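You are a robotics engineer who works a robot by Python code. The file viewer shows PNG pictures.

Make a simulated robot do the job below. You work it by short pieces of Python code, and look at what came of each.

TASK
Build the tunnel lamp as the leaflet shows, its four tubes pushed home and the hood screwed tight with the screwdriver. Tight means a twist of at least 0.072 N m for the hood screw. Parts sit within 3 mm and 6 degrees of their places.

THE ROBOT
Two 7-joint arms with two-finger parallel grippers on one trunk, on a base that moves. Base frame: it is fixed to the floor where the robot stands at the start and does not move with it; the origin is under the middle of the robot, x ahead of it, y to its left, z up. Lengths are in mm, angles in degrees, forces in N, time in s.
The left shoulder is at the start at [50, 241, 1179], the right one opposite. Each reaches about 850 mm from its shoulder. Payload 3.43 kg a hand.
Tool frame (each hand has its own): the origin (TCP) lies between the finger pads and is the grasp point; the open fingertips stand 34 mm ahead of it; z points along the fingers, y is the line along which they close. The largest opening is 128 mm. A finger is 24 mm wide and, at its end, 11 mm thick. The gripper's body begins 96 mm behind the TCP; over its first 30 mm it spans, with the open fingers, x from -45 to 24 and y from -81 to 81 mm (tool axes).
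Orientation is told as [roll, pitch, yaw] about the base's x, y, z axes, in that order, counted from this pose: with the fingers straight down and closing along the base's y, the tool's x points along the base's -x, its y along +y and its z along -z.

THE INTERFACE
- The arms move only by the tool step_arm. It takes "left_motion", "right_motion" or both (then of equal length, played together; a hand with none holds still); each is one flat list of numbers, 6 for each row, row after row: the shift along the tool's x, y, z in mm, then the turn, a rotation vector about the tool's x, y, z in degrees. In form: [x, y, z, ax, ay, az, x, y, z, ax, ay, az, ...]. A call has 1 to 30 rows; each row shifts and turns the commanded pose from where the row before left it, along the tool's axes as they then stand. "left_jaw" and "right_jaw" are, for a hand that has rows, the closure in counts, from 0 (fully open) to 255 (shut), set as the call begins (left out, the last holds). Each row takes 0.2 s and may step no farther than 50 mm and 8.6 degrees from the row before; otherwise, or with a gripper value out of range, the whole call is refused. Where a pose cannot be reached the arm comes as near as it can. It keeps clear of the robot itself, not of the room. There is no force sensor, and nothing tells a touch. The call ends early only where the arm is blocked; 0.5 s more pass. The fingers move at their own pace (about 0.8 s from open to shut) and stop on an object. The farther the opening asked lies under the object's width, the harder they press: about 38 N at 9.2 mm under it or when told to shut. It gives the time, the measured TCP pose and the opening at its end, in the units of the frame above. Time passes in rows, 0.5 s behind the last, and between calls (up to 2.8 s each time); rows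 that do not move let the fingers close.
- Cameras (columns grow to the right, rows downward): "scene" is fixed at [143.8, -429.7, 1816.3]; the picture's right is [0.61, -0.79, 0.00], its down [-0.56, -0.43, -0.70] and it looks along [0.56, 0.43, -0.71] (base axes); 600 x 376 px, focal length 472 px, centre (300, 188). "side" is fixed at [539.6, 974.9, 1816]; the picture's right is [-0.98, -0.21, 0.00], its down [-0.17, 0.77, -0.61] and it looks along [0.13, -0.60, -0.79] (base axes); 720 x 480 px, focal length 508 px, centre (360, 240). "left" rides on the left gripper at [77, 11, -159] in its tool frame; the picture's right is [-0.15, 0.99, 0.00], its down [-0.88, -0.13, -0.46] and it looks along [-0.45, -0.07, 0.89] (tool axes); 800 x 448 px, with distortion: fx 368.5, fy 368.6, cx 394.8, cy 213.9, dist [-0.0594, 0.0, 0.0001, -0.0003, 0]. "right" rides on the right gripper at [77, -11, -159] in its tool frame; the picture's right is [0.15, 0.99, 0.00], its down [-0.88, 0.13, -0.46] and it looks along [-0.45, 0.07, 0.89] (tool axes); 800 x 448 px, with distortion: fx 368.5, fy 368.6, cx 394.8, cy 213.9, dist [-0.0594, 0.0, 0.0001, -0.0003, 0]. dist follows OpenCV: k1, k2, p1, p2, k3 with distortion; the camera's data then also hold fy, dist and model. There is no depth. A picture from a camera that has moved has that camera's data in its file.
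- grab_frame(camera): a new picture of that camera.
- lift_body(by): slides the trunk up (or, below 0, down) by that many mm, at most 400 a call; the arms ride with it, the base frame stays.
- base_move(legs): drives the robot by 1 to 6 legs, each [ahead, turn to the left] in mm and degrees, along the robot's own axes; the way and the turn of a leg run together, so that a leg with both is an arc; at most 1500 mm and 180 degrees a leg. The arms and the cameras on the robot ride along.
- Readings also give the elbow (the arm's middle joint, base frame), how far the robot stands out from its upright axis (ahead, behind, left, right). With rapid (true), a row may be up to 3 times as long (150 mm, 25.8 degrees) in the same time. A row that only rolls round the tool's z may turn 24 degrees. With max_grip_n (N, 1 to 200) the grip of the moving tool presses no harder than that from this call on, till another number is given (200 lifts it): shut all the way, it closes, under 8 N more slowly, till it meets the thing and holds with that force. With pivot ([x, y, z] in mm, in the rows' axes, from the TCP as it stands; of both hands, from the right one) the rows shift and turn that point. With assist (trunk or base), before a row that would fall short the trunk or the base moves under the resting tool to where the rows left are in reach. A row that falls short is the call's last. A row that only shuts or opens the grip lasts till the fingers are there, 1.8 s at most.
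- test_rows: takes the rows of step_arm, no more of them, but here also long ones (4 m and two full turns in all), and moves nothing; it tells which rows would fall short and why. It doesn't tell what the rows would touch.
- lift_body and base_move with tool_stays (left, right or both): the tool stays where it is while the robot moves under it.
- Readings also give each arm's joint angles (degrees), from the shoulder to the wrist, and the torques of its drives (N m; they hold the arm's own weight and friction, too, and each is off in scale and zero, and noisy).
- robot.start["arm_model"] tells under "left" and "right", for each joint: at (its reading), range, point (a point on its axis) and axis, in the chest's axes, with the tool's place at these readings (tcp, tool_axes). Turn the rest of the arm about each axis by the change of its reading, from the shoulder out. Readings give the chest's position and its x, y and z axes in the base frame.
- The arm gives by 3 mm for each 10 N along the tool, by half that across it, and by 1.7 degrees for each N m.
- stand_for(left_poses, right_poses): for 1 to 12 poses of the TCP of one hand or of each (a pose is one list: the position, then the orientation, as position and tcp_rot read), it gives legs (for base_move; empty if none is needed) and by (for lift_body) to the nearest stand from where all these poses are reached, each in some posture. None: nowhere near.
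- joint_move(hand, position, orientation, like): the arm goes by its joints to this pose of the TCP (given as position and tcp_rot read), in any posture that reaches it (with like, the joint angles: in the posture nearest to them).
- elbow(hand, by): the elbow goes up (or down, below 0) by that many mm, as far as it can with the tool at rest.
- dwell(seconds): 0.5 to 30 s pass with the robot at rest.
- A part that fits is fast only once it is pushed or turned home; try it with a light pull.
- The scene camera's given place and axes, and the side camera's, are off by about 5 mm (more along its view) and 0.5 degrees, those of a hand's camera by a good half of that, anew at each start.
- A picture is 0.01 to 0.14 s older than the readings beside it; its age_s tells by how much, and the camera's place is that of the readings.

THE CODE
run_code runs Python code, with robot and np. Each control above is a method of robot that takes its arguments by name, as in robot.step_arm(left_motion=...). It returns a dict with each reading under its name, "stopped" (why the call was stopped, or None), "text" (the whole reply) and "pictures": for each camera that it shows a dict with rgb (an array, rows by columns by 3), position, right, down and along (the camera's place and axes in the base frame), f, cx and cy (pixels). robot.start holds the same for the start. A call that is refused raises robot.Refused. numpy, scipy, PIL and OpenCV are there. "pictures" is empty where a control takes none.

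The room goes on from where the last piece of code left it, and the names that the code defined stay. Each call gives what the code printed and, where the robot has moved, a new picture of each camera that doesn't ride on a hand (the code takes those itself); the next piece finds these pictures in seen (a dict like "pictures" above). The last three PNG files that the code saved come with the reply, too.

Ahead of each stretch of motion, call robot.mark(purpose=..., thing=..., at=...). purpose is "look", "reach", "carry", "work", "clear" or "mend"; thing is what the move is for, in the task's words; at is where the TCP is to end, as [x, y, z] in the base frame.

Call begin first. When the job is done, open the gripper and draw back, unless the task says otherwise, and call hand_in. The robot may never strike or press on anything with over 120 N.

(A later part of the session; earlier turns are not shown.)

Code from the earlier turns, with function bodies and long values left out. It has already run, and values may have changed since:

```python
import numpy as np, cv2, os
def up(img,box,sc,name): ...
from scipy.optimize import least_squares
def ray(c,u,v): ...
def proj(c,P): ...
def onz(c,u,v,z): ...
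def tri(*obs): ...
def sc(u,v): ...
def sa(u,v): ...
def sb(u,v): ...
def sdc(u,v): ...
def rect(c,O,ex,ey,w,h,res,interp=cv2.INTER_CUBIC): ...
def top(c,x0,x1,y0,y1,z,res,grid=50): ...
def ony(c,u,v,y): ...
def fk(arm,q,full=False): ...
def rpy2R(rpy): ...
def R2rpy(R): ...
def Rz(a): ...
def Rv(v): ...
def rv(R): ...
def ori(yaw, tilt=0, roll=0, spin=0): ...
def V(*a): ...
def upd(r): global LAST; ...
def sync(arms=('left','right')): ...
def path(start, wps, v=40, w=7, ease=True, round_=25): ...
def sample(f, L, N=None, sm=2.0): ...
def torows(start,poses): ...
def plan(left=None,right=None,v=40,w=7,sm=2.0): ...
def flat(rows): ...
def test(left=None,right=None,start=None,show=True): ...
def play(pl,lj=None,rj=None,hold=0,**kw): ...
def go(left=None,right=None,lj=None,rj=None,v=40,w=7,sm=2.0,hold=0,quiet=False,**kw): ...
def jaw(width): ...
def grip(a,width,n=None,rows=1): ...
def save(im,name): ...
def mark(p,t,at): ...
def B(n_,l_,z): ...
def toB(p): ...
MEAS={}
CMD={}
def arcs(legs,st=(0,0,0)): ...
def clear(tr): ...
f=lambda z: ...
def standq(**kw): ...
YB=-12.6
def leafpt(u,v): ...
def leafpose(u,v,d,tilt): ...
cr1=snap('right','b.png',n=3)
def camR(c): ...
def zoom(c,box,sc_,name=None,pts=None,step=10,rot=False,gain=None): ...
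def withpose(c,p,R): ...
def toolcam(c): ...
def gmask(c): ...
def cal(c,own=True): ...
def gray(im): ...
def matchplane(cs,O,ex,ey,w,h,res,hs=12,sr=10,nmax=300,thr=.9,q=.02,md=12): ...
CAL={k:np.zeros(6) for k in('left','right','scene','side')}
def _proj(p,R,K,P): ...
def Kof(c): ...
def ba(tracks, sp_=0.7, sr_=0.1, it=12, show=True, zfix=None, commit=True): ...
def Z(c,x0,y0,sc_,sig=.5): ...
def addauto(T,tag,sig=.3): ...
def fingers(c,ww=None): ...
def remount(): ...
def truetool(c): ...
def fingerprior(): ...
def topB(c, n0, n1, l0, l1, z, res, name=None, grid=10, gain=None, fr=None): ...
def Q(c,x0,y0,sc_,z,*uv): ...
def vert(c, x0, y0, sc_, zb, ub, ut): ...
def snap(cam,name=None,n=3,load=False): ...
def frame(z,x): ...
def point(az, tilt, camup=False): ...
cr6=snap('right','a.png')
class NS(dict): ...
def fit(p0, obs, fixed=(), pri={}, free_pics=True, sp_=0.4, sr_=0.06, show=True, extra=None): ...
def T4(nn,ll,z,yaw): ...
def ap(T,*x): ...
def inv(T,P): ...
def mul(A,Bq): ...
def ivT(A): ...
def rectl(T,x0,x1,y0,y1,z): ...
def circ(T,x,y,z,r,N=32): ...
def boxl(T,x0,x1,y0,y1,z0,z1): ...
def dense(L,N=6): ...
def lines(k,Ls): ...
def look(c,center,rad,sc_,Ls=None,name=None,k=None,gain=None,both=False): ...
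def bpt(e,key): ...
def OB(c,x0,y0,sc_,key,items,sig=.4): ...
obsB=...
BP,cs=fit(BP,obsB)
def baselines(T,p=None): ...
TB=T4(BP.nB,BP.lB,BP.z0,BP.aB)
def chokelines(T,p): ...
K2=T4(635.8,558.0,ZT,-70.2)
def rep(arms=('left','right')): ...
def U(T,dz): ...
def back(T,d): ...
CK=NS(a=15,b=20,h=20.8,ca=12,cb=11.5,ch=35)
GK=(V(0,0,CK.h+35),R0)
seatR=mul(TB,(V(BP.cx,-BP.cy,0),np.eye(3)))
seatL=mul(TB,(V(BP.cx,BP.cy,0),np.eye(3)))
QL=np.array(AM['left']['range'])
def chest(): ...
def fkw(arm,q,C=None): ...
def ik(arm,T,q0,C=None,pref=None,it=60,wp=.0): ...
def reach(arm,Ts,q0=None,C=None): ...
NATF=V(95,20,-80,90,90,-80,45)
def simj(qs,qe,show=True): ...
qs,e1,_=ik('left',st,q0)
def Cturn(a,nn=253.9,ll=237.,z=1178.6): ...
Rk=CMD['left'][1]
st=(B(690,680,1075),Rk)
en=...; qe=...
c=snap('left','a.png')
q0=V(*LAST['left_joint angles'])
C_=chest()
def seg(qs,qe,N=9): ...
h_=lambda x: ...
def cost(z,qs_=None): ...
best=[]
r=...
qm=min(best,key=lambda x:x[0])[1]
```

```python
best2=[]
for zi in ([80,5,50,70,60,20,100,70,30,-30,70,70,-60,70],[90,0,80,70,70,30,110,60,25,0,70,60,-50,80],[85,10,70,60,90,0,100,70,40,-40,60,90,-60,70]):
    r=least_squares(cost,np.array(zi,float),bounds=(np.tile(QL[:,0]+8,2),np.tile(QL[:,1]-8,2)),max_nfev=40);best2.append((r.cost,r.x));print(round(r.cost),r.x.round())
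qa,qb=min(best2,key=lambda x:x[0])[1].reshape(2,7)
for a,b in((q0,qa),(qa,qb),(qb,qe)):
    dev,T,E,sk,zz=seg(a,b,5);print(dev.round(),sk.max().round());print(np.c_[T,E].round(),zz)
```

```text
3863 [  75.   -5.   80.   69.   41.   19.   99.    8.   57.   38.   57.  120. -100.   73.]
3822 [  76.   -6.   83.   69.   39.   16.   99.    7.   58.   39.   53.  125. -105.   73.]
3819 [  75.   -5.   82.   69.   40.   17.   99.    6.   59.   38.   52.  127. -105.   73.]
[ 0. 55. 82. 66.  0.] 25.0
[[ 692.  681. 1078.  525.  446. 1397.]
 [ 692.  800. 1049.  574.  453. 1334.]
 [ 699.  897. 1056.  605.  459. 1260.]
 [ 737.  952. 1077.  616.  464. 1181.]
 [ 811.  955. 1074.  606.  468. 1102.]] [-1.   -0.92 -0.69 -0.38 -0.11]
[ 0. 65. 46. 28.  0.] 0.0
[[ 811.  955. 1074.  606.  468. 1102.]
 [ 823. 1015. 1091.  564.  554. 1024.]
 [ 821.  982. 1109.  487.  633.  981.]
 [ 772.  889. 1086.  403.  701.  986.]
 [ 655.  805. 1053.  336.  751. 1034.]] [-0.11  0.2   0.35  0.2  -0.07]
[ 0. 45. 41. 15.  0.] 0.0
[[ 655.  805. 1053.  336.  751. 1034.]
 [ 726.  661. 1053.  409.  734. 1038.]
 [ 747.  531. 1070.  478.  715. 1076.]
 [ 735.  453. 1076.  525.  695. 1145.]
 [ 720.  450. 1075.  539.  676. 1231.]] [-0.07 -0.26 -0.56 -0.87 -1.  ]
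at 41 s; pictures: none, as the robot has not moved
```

```python
lo=QL[:,0]+8;lo[3]=26
r=least_squares(cost,np.array([19,67,48,28,125,-79,86.]),bounds=(lo,QL[:,1]-8),max_nfev=60);qm=r.x;print(r.cost,qm.round(),simj(q0,qm,False),simj(qm,qe,False))
def jmove(arm,T,q):
    r=upd(robot.joint_move(hand=arm,position=[float(x) for x in T[0]],orientation=[float(x) for x in R2rpy(T[1])],like=[float(x) for x in q]))
    if r['stopped']: sync([arm]);print(r['text'])
    else: CMD[arm]=T
    rep([arm]);return r
if simj(q0,qm,False)[0]<185 and simj(qm,qe,False)[0]<185:
    Tm=fkw('left',qm)[:2];print(toB(Tm[0]))
    r=jmove('left',Tm,qm)
    if not r['stopped']: jmove('left',en,qe)
    c=snap('left','a.png')
```

```text
11203.894526767755 [ 21.  61.  43.  26. 133. -70.  86.] (163, -46, 1042, 719) (160, 0, 1055, 849)
[ 693.21 1039.09 1102.35]
Traceback (most recent call last):
  File "code35", line 11, in <module>
    r=jmove('left',Tm,qm)
  File "code35", line 5, in jmove
    r=upd(robot.joint_move(hand=arm,position=[float(x) for x in T[0]],orientation=[float(x) for x in R2rpy(T[1])],like=[float(x) for x in q]))
          ~~~~~~~~~~~~~~~~^^^^^^^^^^^^^^^^^^^^^^^^^^^^^^^^^^^^^^^^^^^^^^^^^^^^^^^^^^^^^^^^^^^^^^^^^^^^^^^^^^^^^^^^^^^^^^^^^^^^^^^^^^^^^^^^^^^
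Refused: it found no way there; nothing moved
at 41 s; pictures: scene, side
```

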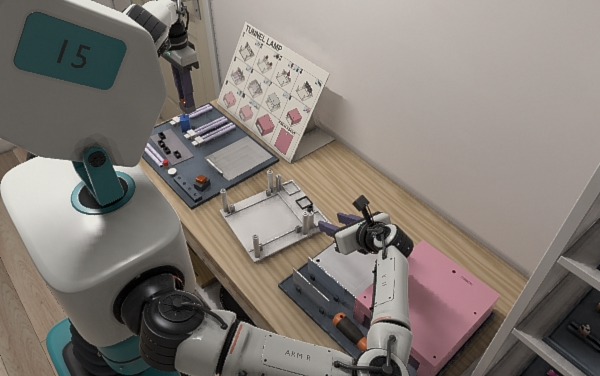

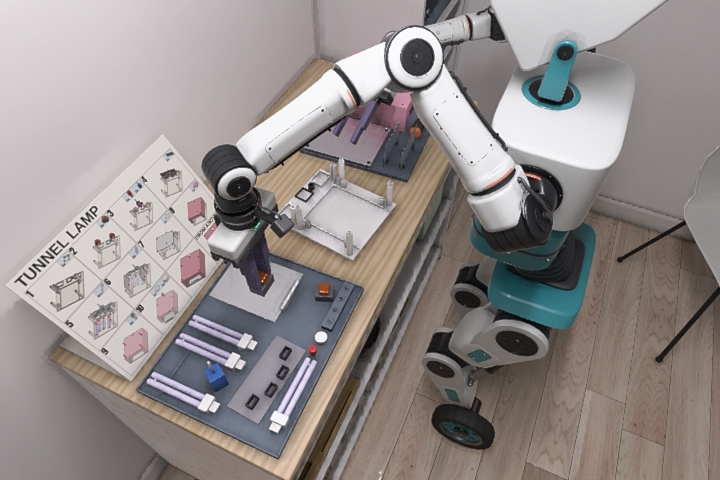

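```python
def cost(z):
    qs_=[q0]+list(z.reshape(-1,7))+[qe];out=[]
    for a,b in zip(qs_[:-1],qs_[1:]):
        dev,T,E,sk,zz=seg(a,b);dv=np.linalg.norm(T-(T[0]+np.linspace(0,1,len(T))[:,None]*(T[-1]-T[0])),axis=1)
        out+=[dv*.1,h_(dv-140),h_(sk-12)*2,h_(T[:,0]-860),h_(1060-T[:,2]),h_(600-T[:,0]),h_(350-T[:,1]),h_(990-E[:,2]),h_(440-E[:,1]),h_(zz-.3)*100,np.linalg.norm(np.diff(T,axis=0),axis=1)*.3,(b-a)*.1]
    return np.concatenate(out)
r=least_squares(cost,np.r_[qa,qb],bounds=(np.tile(lo,2),np.tile(QL[:,1]-12,2)),max_nfev=60);print(r.cost);qa,qb=r.x.reshape(2,7);print(qa.round(),qb.round())
for a,b in((q0,qa),(qa,qb),(qb,qe)):
    dev,T,E,sk,zz=seg(a,b,5);print(dev.round(),sk.max().round(),np.linalg.norm(T-(T[0]+np.linspace(0,1,len(T))[:,None]*(T[-1]-T[0])),axis=1).round());print(np.c_[T,E].round(),zz)
```

```text
4067.9542838514485
[ 73. -11.  79.  69.  41.  17.  99.] [ 11.  66.  29.  51. 126. -99.  73.]
[  0.  70. 105.  85.   0.] 13.0 [  0.  75. 112.  91.   0.]
[[ 692.  681. 1078.  525.  446. 1397.]
 [ 696.  798. 1053.  575.  446. 1331.]
 [ 714.  886. 1065.  605.  445. 1254.]
 [ 769.  925. 1083.  614.  443. 1172.]
 [ 856.  902. 1066.  601.  440. 1091.]] [-1.   -0.91 -0.67 -0.35 -0.1 ]
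[ 0. 85. 86. 39.  0.] 0.0 [  0. 113. 141.  91.   0.]
[[ 856.  902. 1066.  601.  440. 1091.]
 [ 861.  980. 1098.  566.  541. 1022.]
 [ 850.  965. 1125.  493.  635.  988.]
 [ 798.  890. 1106.  410.  712. 1004.]
 [ 686.  821. 1077.  346.  764. 1066.]] [-0.1   0.2   0.34  0.15 -0.17]
[ 0. 45. 47. 22.  0.] 12.0 [  0.  69. 103.  84.   0.]
[[ 686.  821. 1077.  346.  764. 1066.]
 [ 742.  680. 1063.  408.  747. 1063.]
 [ 758.  549. 1070.  472.  725. 1091.]
 [ 741.  464. 1075.  520.  701. 1150.]
 [ 720.  450. 1075.  539.  676. 1231.]] [-0.17 -0.35 -0.61 -0.88 -1.  ]
at 41 s; pictures: none, as the robot has not moved
```

```python
qa[1]=-7;qa[0]=75
print(seg(q0,qa)[3].max(),seg(qa,qb)[3].max())
try:
    for q_,T_ in((qa,fkw('left',qa)[:2]),(qb,fkw('left',qb)[:2]),(qe,en)):
        r=jmove('left',T_,q_)
        if r['stopped']: break
except robot.Refused as e: print('refused',e)
c=snap('left','a.png')
```

```text
22.79549409481865 0.0
L [ 832.7  937.8 1098.1] w 23.4 err [0.1 0.9 1.1] [-0.1  0.3 -0. ] q [ 77  -7  81  68  36  17 102] elb [ 607  459 1112] t 43.7
refused it found no way there; nothing moved
at 44 s; pictures: scene, side, a.png
```

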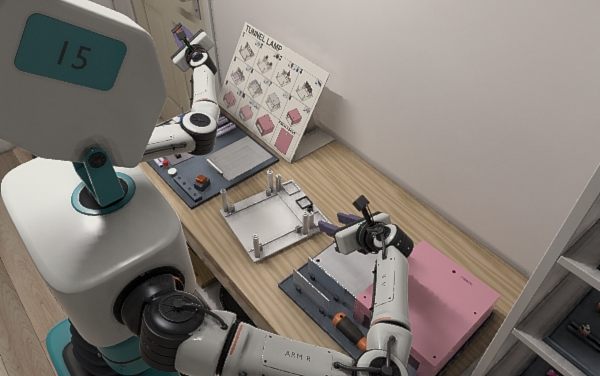

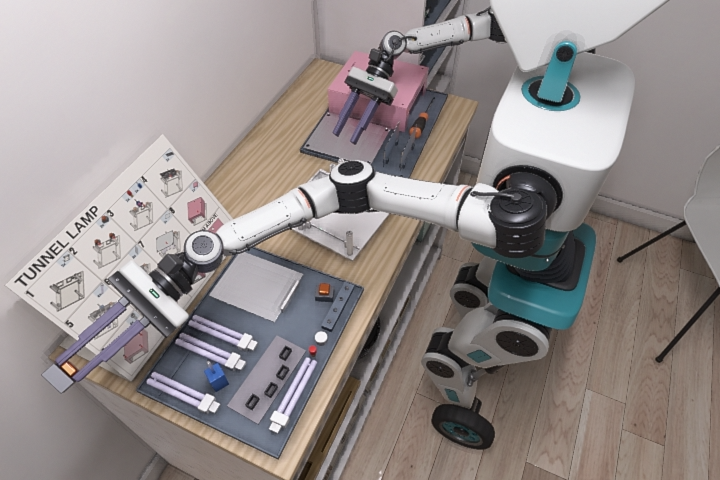

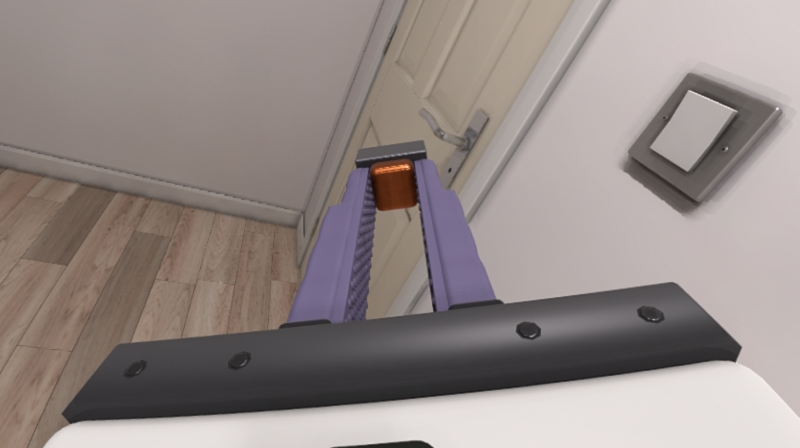

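```python
q0=V(*LAST['left_joint angles'])
cands=[]
for q_ in (V(45,50,-15,70,80,-70,70),V(50,40,-10,70,60,-55,80),V(55,30,5,70,50,-45,85),V(55,25,20,65,45,-35,90),V(60,15,40,65,40,-20,95)):
    dev,T,E,sk,zz=seg(q0,q_);d2=seg(q_,qe);print(q_,'dev',dev.max().round(),'sink',sk.max().round(),'maxn',T[:,0].max().round(),'end',T[-1].round(),'elbow z',E[:,2].min().round(),'| next dev',d2[0].max().round(),d2[3].max().round(),d2[1][:,0].max().round(),d2[1][:,2].max().round())
```

```text
[ 45.  50. -15.  70.  80. -70.  70.] dev 274.0 sink 0.0 maxn 970.0 end [899. 662. 994.] elbow z 1045.0 | next dev 78.0 0.0 899.0 1075.0
[ 50.  40. -10.  70.  60. -55.  80.] dev 261.0 sink 0.0 maxn 998.0 end [ 981.  665. 1075.] elbow z 1040.0 | next dev 120.0 0.0 981.0 1120.0
[ 55.  30.   5.  70.  50. -45.  85.] dev 196.0 sink 0.0 maxn 1005.0 end [1005.  694. 1208.] elbow z 1042.0 | next dev 176.0 0.0 1005.0 1250.0
[ 55.  25.  20.  65.  45. -35.  90.] dev 133.0 sink 0.0 maxn 994.0 end [ 994.  790. 1217.] elbow z 1035.0 | next dev 239.0 0.0 1004.0 1311.0
[ 60.  15.  40.  65.  40. -20.  95.] dev 61.0 sink 0.0 maxn 947.0 end [ 947.  881. 1253.] elbow z 1045.0 | next dev 339.0 0.0 966.0 1441.0
at 44 s; pictures: none, as the robot has not moved
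```

```python
qe,_,_=ik('left',(B(760,450,1040),en[1]),NATF,pref=V(90,30,-85,90,90,-80,45),wp=.15);en=fkw('left',qe)[:2];print(qe.round())
def cost(z):
    qs_=[q0]+list(z.reshape(-1,7))+[qe];out=[]
    for a,b in zip(qs_[:-1],qs_[1:]):
        dev,T,E,sk,zz=seg(a,b);dv=np.linalg.norm(T-(T[0]+np.linspace(0,1,len(T))[:,None]*(T[-1]-T[0])),axis=1)
        out+=[dv*.15,h_(dv-130),h_(sk-12)*2,h_(T[:,0]-900),h_(1040-T[:,2]),h_(600-T[:,0]),h_(350-T[:,1]),h_(1020-E[:,2]),h_(440-E[:,1]),h_(zz-.4)*100,np.linalg.norm(np.diff(T,axis=0),axis=1)*.3,(b-a)*.1,h_(abs(b-a)-MAXD)*5]
    return np.concatenate(out)
sols=[]
for MAXD in(100,85):
    r=least_squares(cost,V(45,50,-5,70,70,-60,75),bounds=(lo,QL[:,1]-12),max_nfev=60);sols.append(r.x);print(r.cost,r.x.round())
    for a,b in((q0,r.x),(r.x,qe)):
        dev,T,E,sk,zz=seg(a,b,5);print(dev.round(),sk.max().round());print(np.c_[T,E].round(),zz)
```

```text
[  99.   40.  -85.   88.   97. -101.   42.]
4036.087103874941 [ 18.  72.  16.  42. 136. -84.  72.]
[  0.  94. 102.  45.   0.] 0.0
[[ 833.  937. 1099.  608.  459. 1112.]
 [ 845. 1013. 1153.  573.  564. 1047.]
 [ 852.  996. 1180.  501.  657. 1018.]
 [ 820.  937. 1145.  417.  730. 1037.]
 [ 727.  890. 1108.  351.  775. 1101.]] [-0.07  0.25  0.38  0.19 -0.11]
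[ 0. 54. 53. 24.  0.] 5.0
[[ 727.  890. 1108.  351.  775. 1101.]
 [ 786.  729. 1057.  407.  755. 1083.]
 [ 801.  574. 1042.  470.  728. 1098.]
 [ 781.  473. 1038.  525.  696. 1147.]
 [ 761.  450. 1043.  554.  660. 1221.]] [-0.11 -0.31 -0.56 -0.85 -1.  ]
5704.84279733809 [ 27.  78.   5.  39. 122. -69.  72.]
[  0. 115. 144.  82.   0.] 0.0
[[ 833.  937. 1099.  608.  459. 1112.]
 [ 838. 1022. 1185.  577.  571. 1060.]
 [ 853. 1020. 1218.  507.  669. 1040.]
 [ 833.  993. 1166.  423.  742. 1065.]
 [ 740.  985. 1105.  351.  782. 1133.]] [-0.07  0.27  0.37  0.1  -0.32]
[ 0. 76. 86. 47.  0.] 5.0
[[ 740.  985. 1105.  351.  782. 1133.]
 [ 816.  806. 1051.  403.  764. 1109.]
 [ 836.  623. 1038.  465.  737. 1116.]
 [ 805.  494. 1039.  520.  701. 1155.]
 [ 761.  450. 1043.  554.  660. 1221.]] [-0.32 -0.47 -0.65 -0.88 -1.  ]
at 44 s; pictures: none, as the robot has not moved
```

```python
def tryj(q_):
    try:
        jmove('left',fkw('left',q_)[:2],q_);return True
    except robot.Refused as e: print('refused',q_.round());return False
ok=False
for q_ in (sols[0],sols[1],q0+(sols[0]-q0)*.7):
    if tryj(q_): ok=True;break
if ok and not LAST['stopped']: tryj(qe)
c=snap('left','a.png')
```

```text
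L [ 726.5  890.2 1103.4] w 23.4 err [-0.2 -0.3 -1. ] [ 0.4 -0.  -0. ] q [ 19  71  18  42 133 -85  72] elb [ 354  773 1096] t 49.6
L [ 761.1  450.3 1043.2] w 23.4 err [ 1.1  0.5 -1.2] [-0.  -0.  -0.1] q [  98   40  -83   88   96 -102   42] elb [ 554  658 1216] t 53.4
at 53 s; pictures: scene, side, a.png
```

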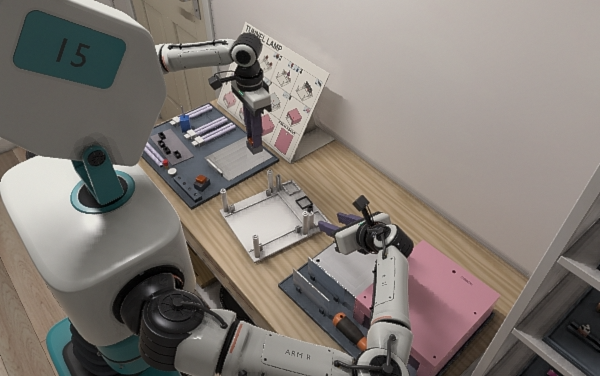

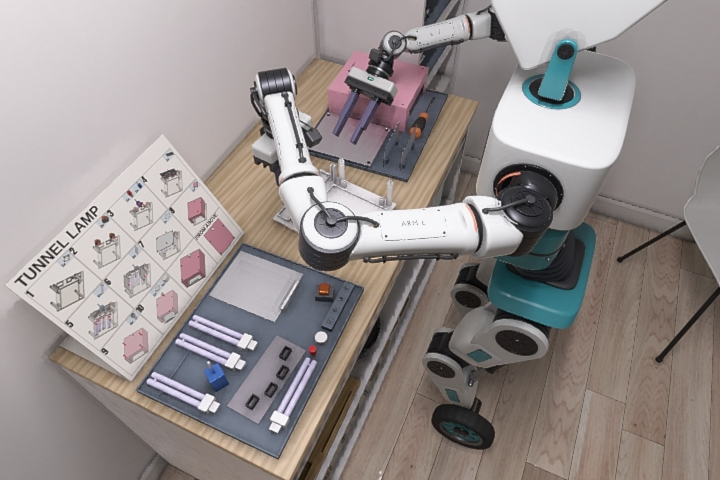

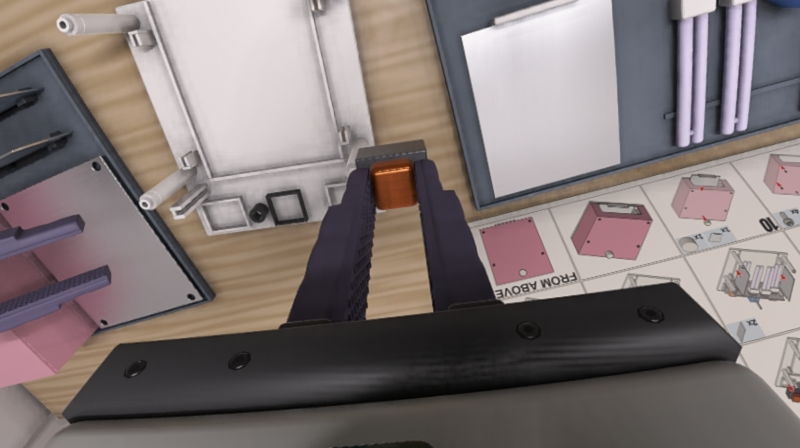

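```python
cl7=c
tg=mul(seatR,GK)
r=test(left=[U(tg,110),U(tg,16)])
mark('carry','choke',tg[0])
go(left=[U(tg,110),(*U(tg,16),25)])
a=snap('left','a.png');b=snap('right')
def held(arm,G,c=None):
    T=truetool(c) if c is not None else MEAS[arm];return mul(T,ivT(G))
Kh=held('left',GK,a)
save(np.hstack([look(a,ap(seatR,0,0,12),(70,70),5,baselines(TB)+chokelines(Kh,CK)),look(b,ap(seatR,0,0,12),(50,50),7,baselines(TB)+chokelines(Kh,CK))]),'b.png')
save(np.hstack([look(a,ap(seatR,0,0,12),(70,70),5),look(b,ap(seatR,0,0,12),(50,50),7)]),'c.png')
```

```text
every row is in reach
L [809.2 246.1 912.2] w 23.4 err [-0.5  1.6 -0.3] [ 0.   0.  -0.1] q [ 86   3 -89  57  87 -88  46] elb [ 616  474 1158] t 56.2
at 56 s; pictures: scene, side, a.png, b.png, c.png
```

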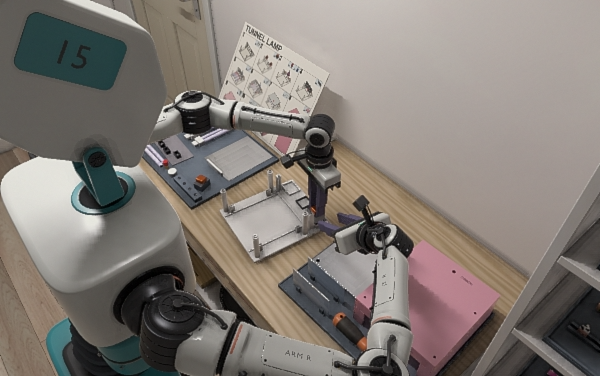

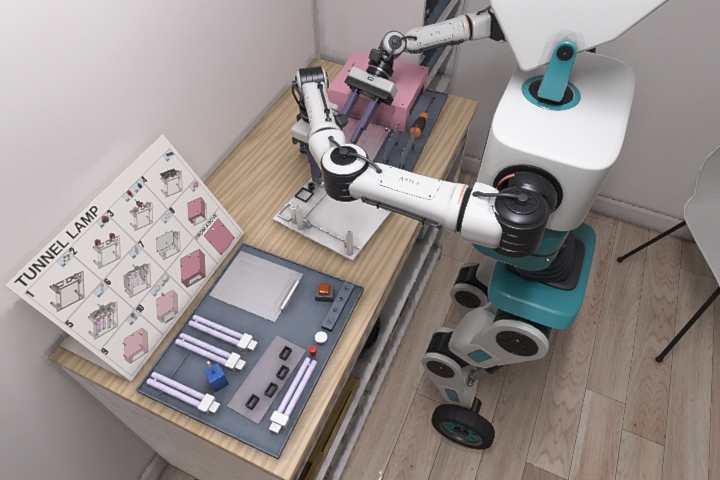

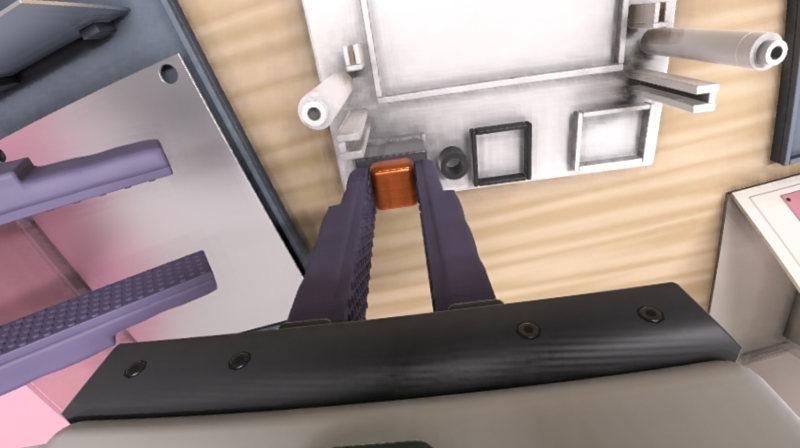

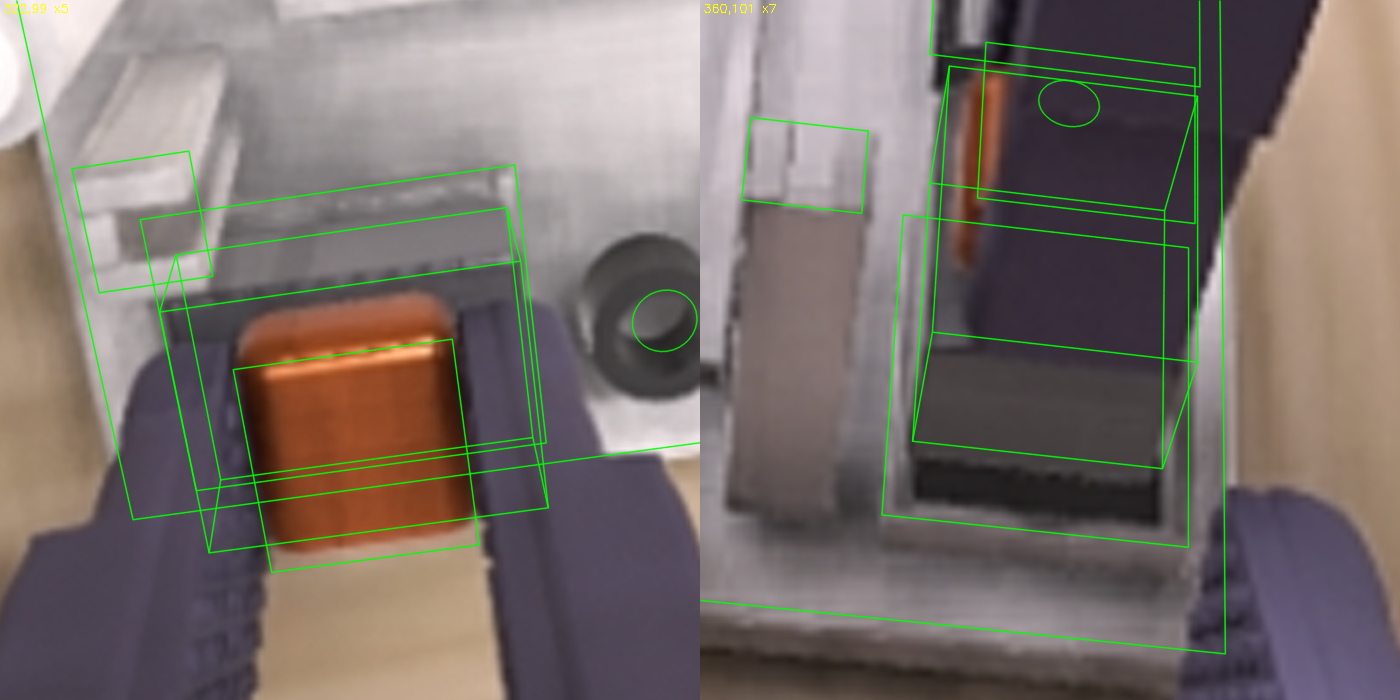

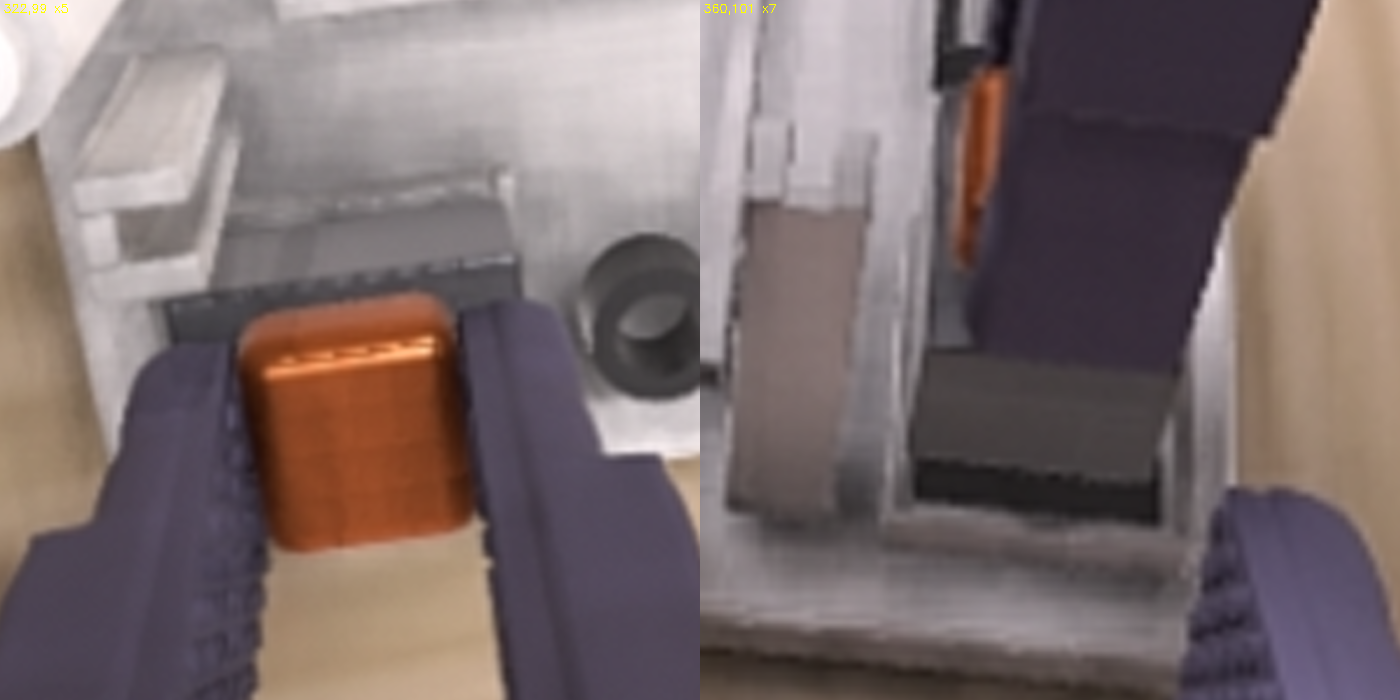

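```python
hL,hR=a,b
zoom(hL,(430,70,730,200),5,'a.png');
save(np.hstack([zoom(hL,(290,30,440,180),6),zoom(hL,(730,10,800,160),6)]),'b.png')
zoom(hR,(380,120,450,195),12,'c.png',gain=(0,170));
```

```text
at 56 s; pictures: a.png, b.png, c.png
```

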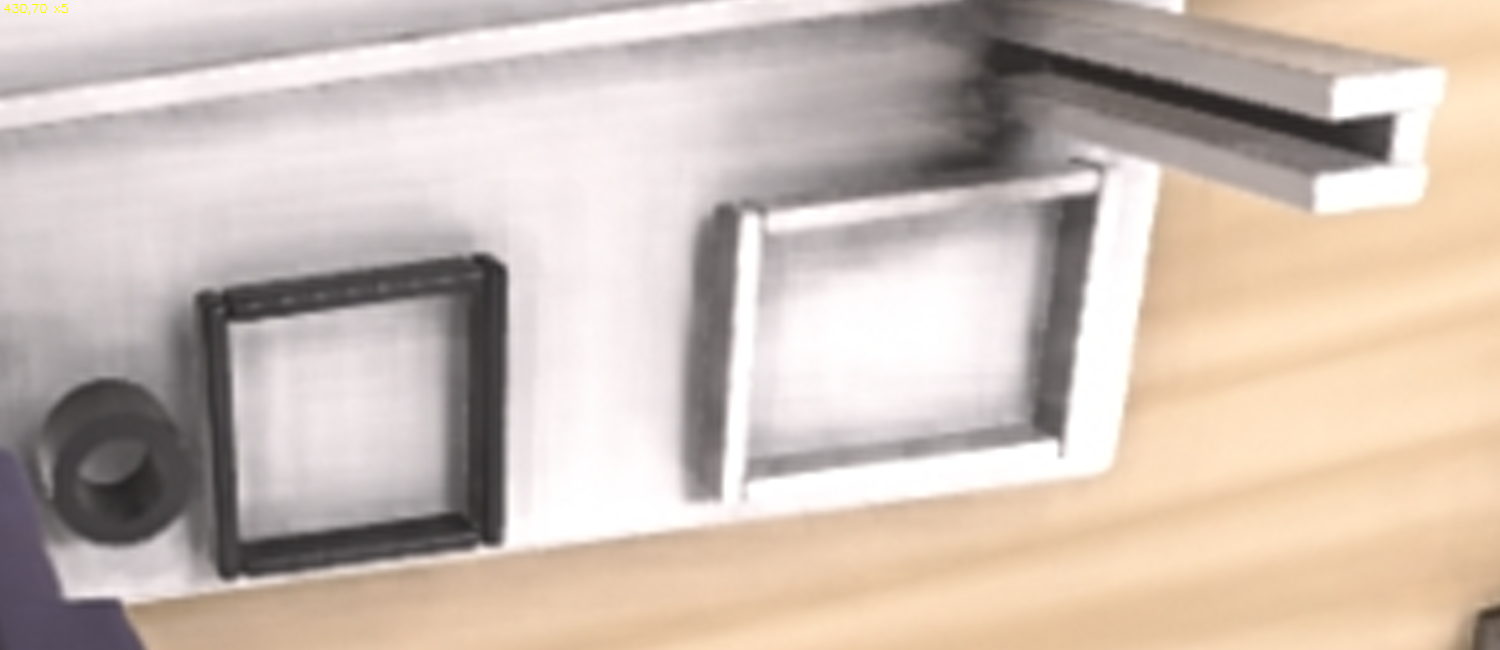

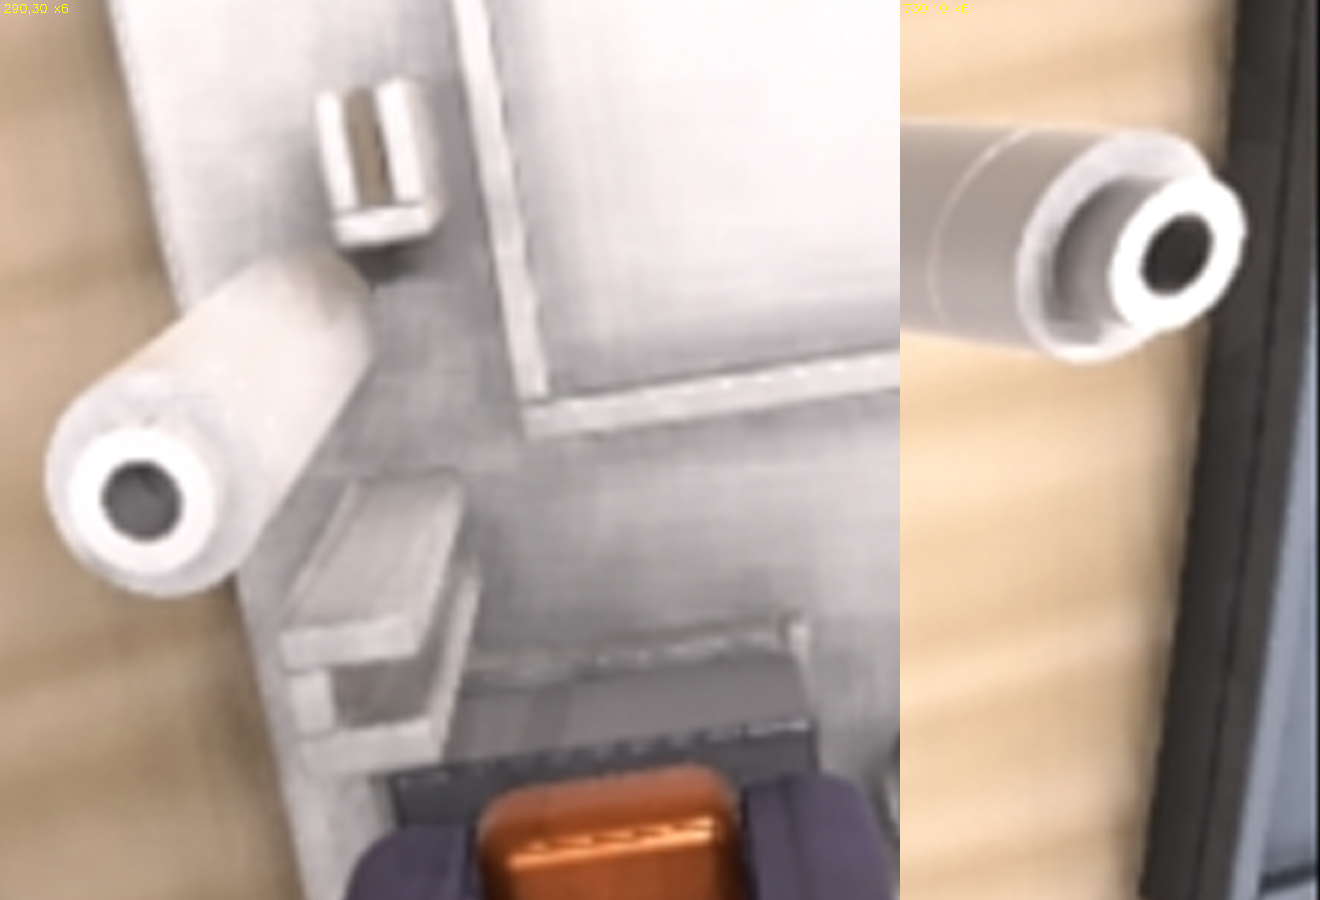

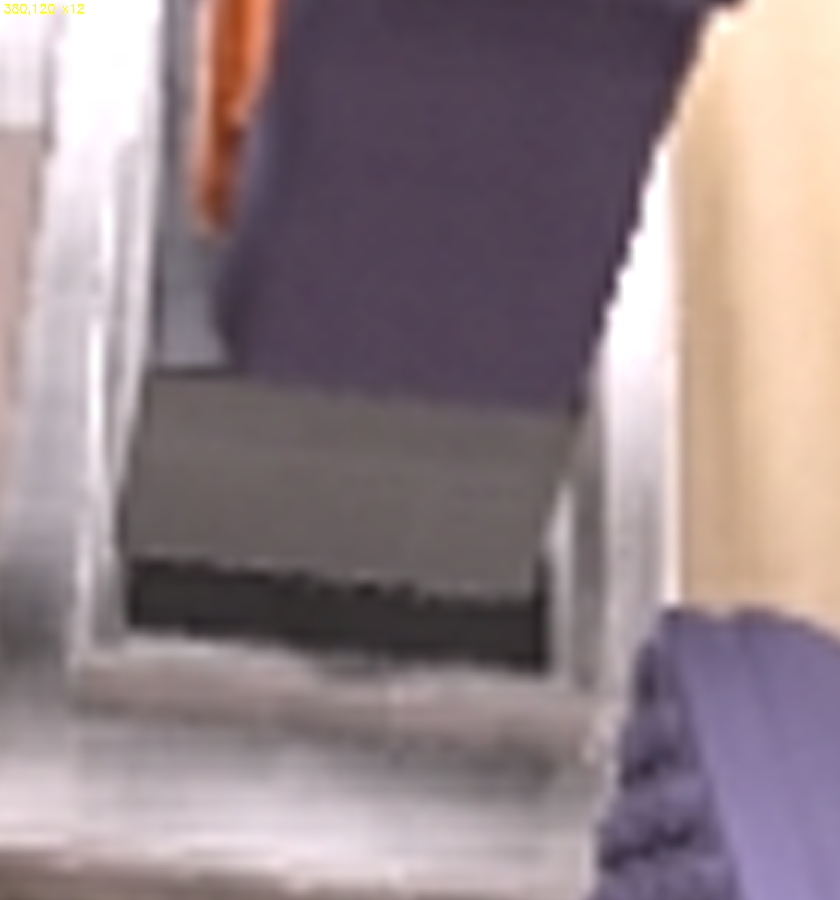

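```python
obsB=[o for o in obsB if not(o[0] is cr6 and abs(o[2]-(310+626/6))<.01) and not (o[0] is cr1 and abs(o[2]-(280+528/6))<.01)]
obsB+=OB(hL,290,30,6,'B',[('px,-py,ph',141,500),('sx-sa,-s1,sh',280,633),('sx-sa,-s0,sh',413,616),('sx+sa,-s1,sh',303,774),('sx+sa,-s0,sh',440,757),('sx-sw,-s0,sh',417,655),('sx+sw,-s0,sh',431,717),('sx-sw,-se,sh',329,668),('sx+sw,-se,sh',337,728),
('kc+k0,-ky-kb,kh',314,97),('kc+k0,-ky+kb,kh',412,80),('kc+k1,-ky-kb,kh',338,247),('kc+k1,-ky+kb,kh',428,235),('kc+k0,-ky-kw,kh',345,92),('kc+k0,-ky+kw,kh',374,88),('kc+ke,-ky-kw,kh',362,208),('kc+ke,-ky+kw,kh',395,204),('ax,-ay,ah',550,397)],.3)
obsB+=OB(hL,730,10,6,'B',[('px,py,ph',277,254)],.25)
obsB+=OB(hL,430,70,5,'B',[('tx+ta,ty-tb,th',221,580),('tx+ta,ty+tb,th',504,545),('tx-ta,ty+tb,th',507,268),('rx,ry,rh',120,481),('cx-ca,cy-cb,fh',740,211),('cx+ca,cy-cb,fh',724,505),('cx-ia,cy-ib,fh',765,232),('cx-ia,cy+ib,fh',1098,192),('cx+ia,cy+ib,fh',1062,437),('cx+ia,cy-ib,fh',747,484),
('sx-sa,s0,sh',1333,77),('sx-sa,s1,sh',1446,65),('sx+sa,s0,sh',1311,212),('sx+sa,s1,sh',1422,202),('sx-sw,s0,sh',1331,119),('sx+sw,s0,sh',1314,176),('sx-sw,se,sh',1396,108),('sx+sw,se,sh',1391,165)],.3)
obsB+=OB(cr6,310,0,6,'B',[('ax,-ay,ah',327,897),('ax,ay,ah',372,282)],.7)+OB(cr1,280,185,6,'A',[('ax,-ay,ah',338,236),('ax,ay,ah',1130,342)],.7)+OB(cr6,310,0,6,'B',[('rx,ry,rh',625,699)])
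BP.update(sw=2.5,se=87,kw=1.3,ke=61,ia=15.7,ib=20.7,ax=83,ay=69,ah=4)
BP,cs=fit(BP,obsB,pri={'ah':(4.5,1)})
TB=T4(BP.nB,BP.lB,BP.z0,BP.aB)
def partfit(Tn,items,cs,pri=(3,3,3,1,1,2),show=True):
    # pose of a part near Tn from picked corners; items: (picture,x0,y0,scale,[(xyz,u,v)...])
    def Tz(z): return (Tn[0]+Tn[1]@z[:3],Tn[1]@Rv(z[3:]))
    def res(z):
        T=Tz(z);return np.r_[np.concatenate([(proj(cs[c['id']] if c['id'] in cs else cal(c),ap(T,P))[0]-[x0+u/s_,y0+v/s_])/.35 for c,x0,y0,s_,L in items for P,u,v in L]),z/np.array(pri)]
    r=least_squares(res,np.zeros(6),loss='soft_l1',f_scale=2)
    if show: print('part',r.x,'+-',np.sqrt(np.diag(np.linalg.inv(r.jac.T@r.jac))),'res px',(r.fun[:-6]*.35).round(1))
    return Tz(r.x)
seatR=mul(TB,(V(BP.cx,-BP.cy,0),np.eye(3)));seatL=mul(TB,(V(BP.cx,BP.cy,0),np.eye(3)))
cs[hR['id']]=dict(cs[cr6['id']],rgb=hR['rgb'])
Kp=partfit(U(seatR,16),[(hL,290,30,6,[((-15,-20,20.8),390,774),((-15,20,20.8),814,722),((-15,20,0),790,651)]),(hR,380,120,12,[((-15,-20,20.8),145,371),((15,-20,20.8),583,414),((-15,-20,0),117,553),((15,-20,0),534,598)])],cs)
```

```text
nA 857.88(0.36), lA 304.42(0.31), aA -5.54(0.06), nB 693.44(0.36), lB 329.92(0.41), aB -7.49(0.05), z0 841.54(0.42), px 72.47(0.14), py 92.24(0.16), ph 81.85(0.22), x0 -87.45(0.21), x1 151.49(0.47), hw 104.03(0.20), cx 126.65(0.23), ca 18.84(0.10), cy 70.42(0.15), cb 23.53(0.12), fh 6.88(0.21), tx 128.73(0.25), ta 18.27(0.11), ty -0.08(0.14), tb 18.38(0.10), th 6.81(0.30), rx 128.48(0.33), ry -31.40(0.21), rh 13.90(0.52), sx 94.59(0.18), sa 6.13(0.05), s0 79.60(0.14), s1 90.76(0.17), sh 57.05(0.21), kc 0.09(0.11), k0 51.54(0.11), k1 63.55(0.13), ky 80.28(0.13), kb 4.05(0.06), kh 22.81(0.18), sw 2.60(0.05), se 86.99(0.17), kw 1.37(0.08), ke 61.00(0.16), ia 16.04(0.11), ib 20.71(0.11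), ax 82.34(0.25), ay 69.14(0.20), ah 4.93(0.47)
  pic 18 n 48 med 0.60 big [(1, 1.3), (22, 1.4), (29, 2.5), (30, 2.6), (36, 1.6), (39, 1.3), (42, 1.6), (44, 1.3), (45, 4.7)]
  pic 5 n 40 med 0.45 big [(16, 1.4)]
  pic 14 n 6 med 0.49 big [(2, 1.2)]
  pic 8 n 2 med 1.49 big [(1, 1.9)]
  pic 7 n 2 med 1.51 big [(1, 2.4)]
  pic 3 n 4 med 0.34 big []
  pic 24 n 37 med 0.49 big [(1, 1.3), (10, 1.4)]
part [-2.77  1.57 -3.56 -1.03  0.23 -0.86] +- [0.18 0.28 0.37 0.68 0.45 0.35] res px [-1.3 -0.1  0.1 -1.1  0.8  0.3  0.1 -0.6  1.2  0.4 -0.3 -0.1  0.4  0.4]
at 56 s; pictures: none, as the robot has not moved
```

```python
lib7=r'''
from scipy.ndimage import map_coordinates, gaussian_filter1d
def hidden(o,P,occ):
    for T,lo_,hi_ in occ:
        a=inv(T,o);d=inv(T,P)-a;d=np.where(abs(d)<1e-9,1e-9,d)
        t0=(np.array(lo_)-a)/d;t1=(np.array(hi_)-a)/d;tn=np.minimum(t0,t1).max();tf=np.maximum(t0,t1).min()
        if tn<tf and tf>0 and tn<1-1.0/np.linalg.norm(d): return True
    return False
def fingerocc(T,w,m=1.0):
    out=[]
    for g in(1,-1):
        for y1,z0,z1 in((11,5,33),(20,-96,9)):
            ys=sorted([g*(w/2-m*.5),g*(w/2+y1+m)]);out.append((T,(-12-m,ys[0],z0),(12+m,ys[1],z1+m)))
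    return out+[(T,(-47,-83,-200),(26,83,-94))]
def edges(c,k,segs,p,r=2.5,occ=(),step=2.5,sig=.5,minG=4):
    # segs: functions p->(A,B); gives observations along the strongest colour edge near each
    im=(c['rgb'].astype(float)/255)**2.2;im=im**(1/1.4)*255;out=[];ts=np.arange(-r-1,r+1.01,.25)
    for f in segs:
        A,Bq=f(p);L=np.linalg.norm(np.subtract(*proj(k,[A,Bq])));N=int(np.clip(L/step,1,14))
        for t in (np.arange(N)+.5)/N*.84+.08:
            P=A+(Bq-A)*t
            if hidden(k['position'],P,occ): continue
            q,q2=proj(k,[P,P+(Bq-A)*1e-3]);d=(q2-q)/np.linalg.norm(q2-q);nv=V(-d[1],d[0])
            if not(4<q[0]<im.shape[1]-4 and 4<q[1]<im.shape[0]-4): continue
            pr=np.mean([[map_coordinates(im[...,ch],(q+d*s_+ts[:,None]*nv).T[::-1],order=1,mode='nearest') for ch in range(3)] for s_ in(-1,0,1)],0)
            g=np.linalg.norm(gaussian_filter1d(pr,2,axis=1,order=1),axis=0)*4;w=g*np.exp(-(ts/(1.3*r))**2/2);i=4+np.argmax(w[4:-4])
            while 0<i<len(g)-1 and max(g[i-1],g[i+1])>g[i]: i+=1 if g[i+1]>g[i-1] else -1
            if i<3 or i>len(g)-4 or g[i]<minG: continue
            s_=ts[i]+.25*(g[i-1]-g[i+1])/(2*(g[i-1]-2*g[i]+g[i+1]))
            out.append((c,(lambda p,f=f,t=t:(lambda A,Bq:A+(Bq-A)*t)(*f(p))),*(q+nv*s_),sig,nv))
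    return out
def pose6(Tn,p,pre=''): return (Tn[0]+Tn[1]@V(p[pre+'x'],p[pre+'y'],p[pre+'z']),Tn[1]@Rv([p[pre+'u'],p[pre+'v'],p[pre+'w']]))
def segs_(Tf,*es):
    out=[]
    for e in es:
        code=compile(e,'x','eval');out.append(lambda p,code=code:(lambda T,v:(ap(T,v[0]),ap(T,v[1])))(Tf(p),eval(code,{},p)))
    return out
def efit(p,views,pri,fixed=(),extra_obs=[],rs=(4,2),show=True,cs=None):
    # views: (picture, camera or None, segs, occluders); cameras stay as given
    for r in rs:
        ob=[];ks={}
        for c,k,sg,occ in views:
            k=cal(c) if k is None else k;cc=dict(k,id=-1-len(ks),cam='fix',rgb=c['rgb']);ks[cc['id']]=cc
            ob+=edges(cc,cc,sg,p,r,occ)
        p,_=fit(p,ob+extra_obs,fixed,pri,free_pics=False,show=show and r==rs[-1])
    return p,ob
CAL['fix']=np.zeros(6)
def dots(ob,c): return [np.array([o[2:4]]) for o in ob if o[0]['rgb'] is c['rgb']]
def zp(**kw): return NS(x=0.,y=0.,z=0.,u=0.,v=0.,w=0.,**kw)
'''
open('lib7.py','w').write(lib7);exec(lib7)
def baseocc(T):
    p=BP;return [(T,(h*p.px-8,g*p.py-8,0),(h*p.px+8,g*p.py+8,p.ph+.5)) for h in(1,-1) for g in(1,-1)]+[(T,(p.sx-p.sa-.7,min(g*(p.s0-.7),g*(p.s1+.7)),0),(p.sx+p.sa+.7,max(g*(p.s0-.7),g*(p.s1+.7)),p.sh+.5)) for g in(1,-1)]
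def chokefit(Tn,cL,kL,cR,kR,z0=0):
    Tf=lambda p:pose6(Tn,p);oc=fingerocc(truetool(cL),cL['w'],.5)+baseocc(TB)
    sL=segs_(Tf,'(-a,-b,h),(-a,b,h)','(-a,-b,0),(-a,b,0)','(-a,b,h),(-a+5,b,h)','(-a,-b,h),(-a+5,-b,h)')
    sR=segs_(Tf,'(-a,-b,h),(a,-b,h)','(-a,-b,0),(a,-b,0)','(-a,-b,0),(-a,-b,h)','(a,-b,0),(a,-b,h)')
    p=zp(a=15,b=20,h=21);p.update(z0 or {})
    p,ob=efit(p,[(cL,kL,sL,oc),(cR,kR,sR,baseocc(TB))],{'u':(0,.5),'v':(0,1),'a':(15,.4),'b':(20,.4),'h':(21,1),'w':(0,1)},rs=(2.5,1.5))
    T=Tf(p);Ls=boxl(T,-p.a,p.a,-p.b,p.b,0,p.h)
    o=[]
    for c,k,rad,s_ in((cL,kL,50,7),(cR,kR,35,10)):
        u,v=proj(k,ap(T,0,0,15))[0].round();o.append(zoom(c,(u-rad,v-rad,u+rad,v+rad),s_,pts=lines(k,Ls)+dots(ob,c)))
    save(np.hstack(o),'a.png');return p,T
p,Kp=chokefit(U(seatR,16),hL,cs[hL['id']],hR,cs[hR['id']],dict(x=-2.7,y=1.5,z=-3.3))
print(inv(seatR,mul(truetool(hL),ivT(GK))[0]))
```

```text
x -2.77(0.14), y 2.38(0.21), z -4.35(0.26), u 0.41(0.45), v 1.84(0.36), w -0.16(0.27), a 15.83(0.11), b 20.00(0.10), h 21.40(0.31)
  pic -1 n 32 med 0.18 big [(12, 2.0)]
  pic -2 n 40 med 0.20 big [(37, 1.5)]
[-1.44  2.23 14.58]
at 56 s; pictures: a.png
```

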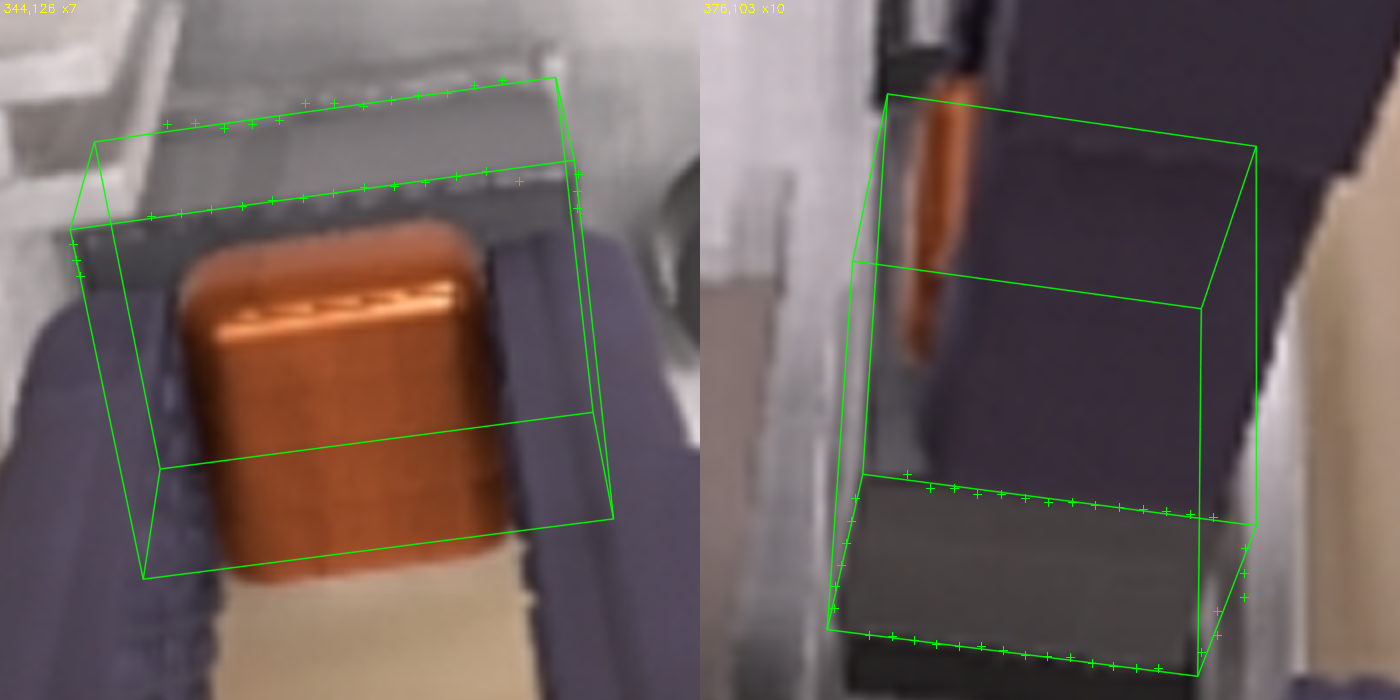

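```python
lib8=r'''
def blob(c,k,P,rad,search=3.0,normal=V(0,0,1),dark=True,res=8,ring=1.6):
    # centre of a round dark spot of radius rad in a level plane near P; gives pixel and contrast
    h=rad*ring+search+1;e1=V(1,0,0);e2=V(0,1,0)
    g=gray(rect(dict(k,rgb=c['rgb']),P-e1*h-e2*h,e1,e2,2*h,2*h,res));g=255*(g/255)**1.6
    m=int(rad*ring*res);Y,X=np.mgrid[-m:m+1,-m:m+1];r=np.hypot(X,Y)/res
    inn=np.clip((rad-r)*3+.5,0,1);out=np.clip((rad*ring-r)*3,0,1)*(1-inn);K=(out/out.sum()-inn/inn.sum())*(1 if dark else -1)
    s_=cv2.matchTemplate(g,K.astype(np.float32),cv2.TM_CCORR);_,mx,_,(a,b)=cv2.minMaxLoc(s_)
    a=min(max(a,1),s_.shape[1]-2);b=min(max(b,1),s_.shape[0]-2)
    da=(s_[b,a-1]-s_[b,a+1])/(2*(s_[b,a-1]-2*s_[b,a]+s_[b,a+1])-1e-9);db=(s_[b-1,a]-s_[b+1,a])/(2*(s_[b-1,a]-2*s_[b,a]+s_[b+1,a])-1e-9)
    Pq=P+e1*((a+np.clip(da,-1,1)+m+.5)/res-h)+e2*((b+np.clip(db,-1,1)+m+.5)/res-h)
    return proj(k,Pq)[0],mx,Pq
def visible(c,k,P,m=10):
    d=P-k['position']
    if d@k['along']<.5*np.linalg.norm(d): return False
    u,v=proj(k,P)[0];Hh,Ww=c['rgb'].shape[:2]
    return m<u<Ww-m and m<v<Hh-m and gmask(c)[int(v),int(u)]>0
def camfit(c,ob,sp_=1.0,tilt=.07,yaw=.25,sz=.5,k0=None):
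    # camera pose that matches known points: ob of (P,u,v,sigma); turns are about the TCP
    k0=k0 or cal(c);o=c['fused'][0]
    def kz(z): R=Rv(z[3:]);return withpose(k0,o+R@(k0['position']-o)+z[:3],R@camR(k0))
    def res(z):
        k=kz(z);return np.r_[np.concatenate([(proj(k,x[0])[0]-x[1:3])/x[3] for x in ob]),z/V(sp_,sp_,sz,tilt,tilt,yaw)]
    r=least_squares(res,np.zeros(6),loss='soft_l1',f_scale=2.5);return kz(r.x),r.x,r.fun[:-6]
def holefix(c,T=None,more=(),skip=(),show=True,search=3.,**kw):
    T=T or TB;k=cal(c);ob=list(more);nm=[]
    for name,h,g in(('NL',-1,1),('NR',-1,-1),('FL',1,1),('FR',1,-1)):
        P=ap(T,h*BP.px,g*BP.py,BP.ph)
        if name in skip or not visible(c,k,P): continue
        uv,mx,_=blob(c,k,P,2.1,search)
        if mx>30: ob.append((P,*uv,.25));nm.append(name)
    if not ob: print('no holes');return k
    k,z,e=camfit(c,ob,**kw)
    if show: print('holefix',c['id'],nm,'shift',toB(z[:3]),'turn',z[3:],'res',e.round(1))
    return k
def toolof(c,k):
    tc=toolcam(c);R=camR(k)@camR(tc).T;return k['position']-R@tc['position'],R
def rel(T0,T): return np.r_[inv(T0,T[0]),rv(T0[1].T@T[1])]
def shift(arm,T0,d,yaw=0): p,R=CMD[arm];return (p+T0[1]@np.array(d,float),Rz(yaw)@R)
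'''
open('lib8.py','w').write(lib8);exec(lib8)
k=holefix(hL,sp_=2);t0=toolof(hL,k);print(rel(seatR,mul(t0,ivT(GK))))
Kp=mul(seatR,(V(-2.9,2.0,12.2),np.eye(3)));GK1=mul(ivT(Kp),t0)
go(left=[shift('left',seatR,(2.9,-2.0,-3.5))],sm=1.5,hold=1)
a=snap('left');b=snap('right');k=holefix(a,sp_=2);Kp=mul(toolof(a,k),ivT(GK1));print(rel(seatR,Kp))
kR=cs[hR['id']]
def two(a,k,b,kb,P,Ls,r1=50,r2=35,name='a.png'):
    save(np.vstack([np.hstack([look(a,P,r1,350/r1,x,k=k),look(b,P,r2,350/r2,x,k=kb)]) for x in (Ls,)]),name)
two(a,k,b,kR,ap(seatR,0,0,15),chokelines(Kp,CK)[:1]+[rectl(seatR,-BP.ia,BP.ia,-BP.ib,BP.ib,BP.fh)]);two(a,k,b,kR,ap(seatR,0,0,15),None,name='b.png')
```

```text
holefix 24 ['FL', 'FR'] shift [-0.05  0.14 -0.82] turn [-0.03 -0.    0.14] res [-0.3 -0.1  0.2  0. ]
[-1.5   2.34 13.76 -0.05  0.02  0.04]
L [812.4 243.3 908.5] w 23.4 err [ 0.1  1.2 -0.5] [ 0.   0.  -0.1] q [ 86   2 -90  55  87 -88  45] elb [ 617  471 1155] t 57.0
holefix 26 ['FL', 'FR'] shift [-0.79 -0.04 -0.89] turn [-0.04 -0.    0.12] res [-0.3 -0.1  0.2 -0. ]
[ 0.05 -0.46  8.49 -0.02 -0.03  0.01]
at 57 s; pictures: scene, side, a.png, b.png
```

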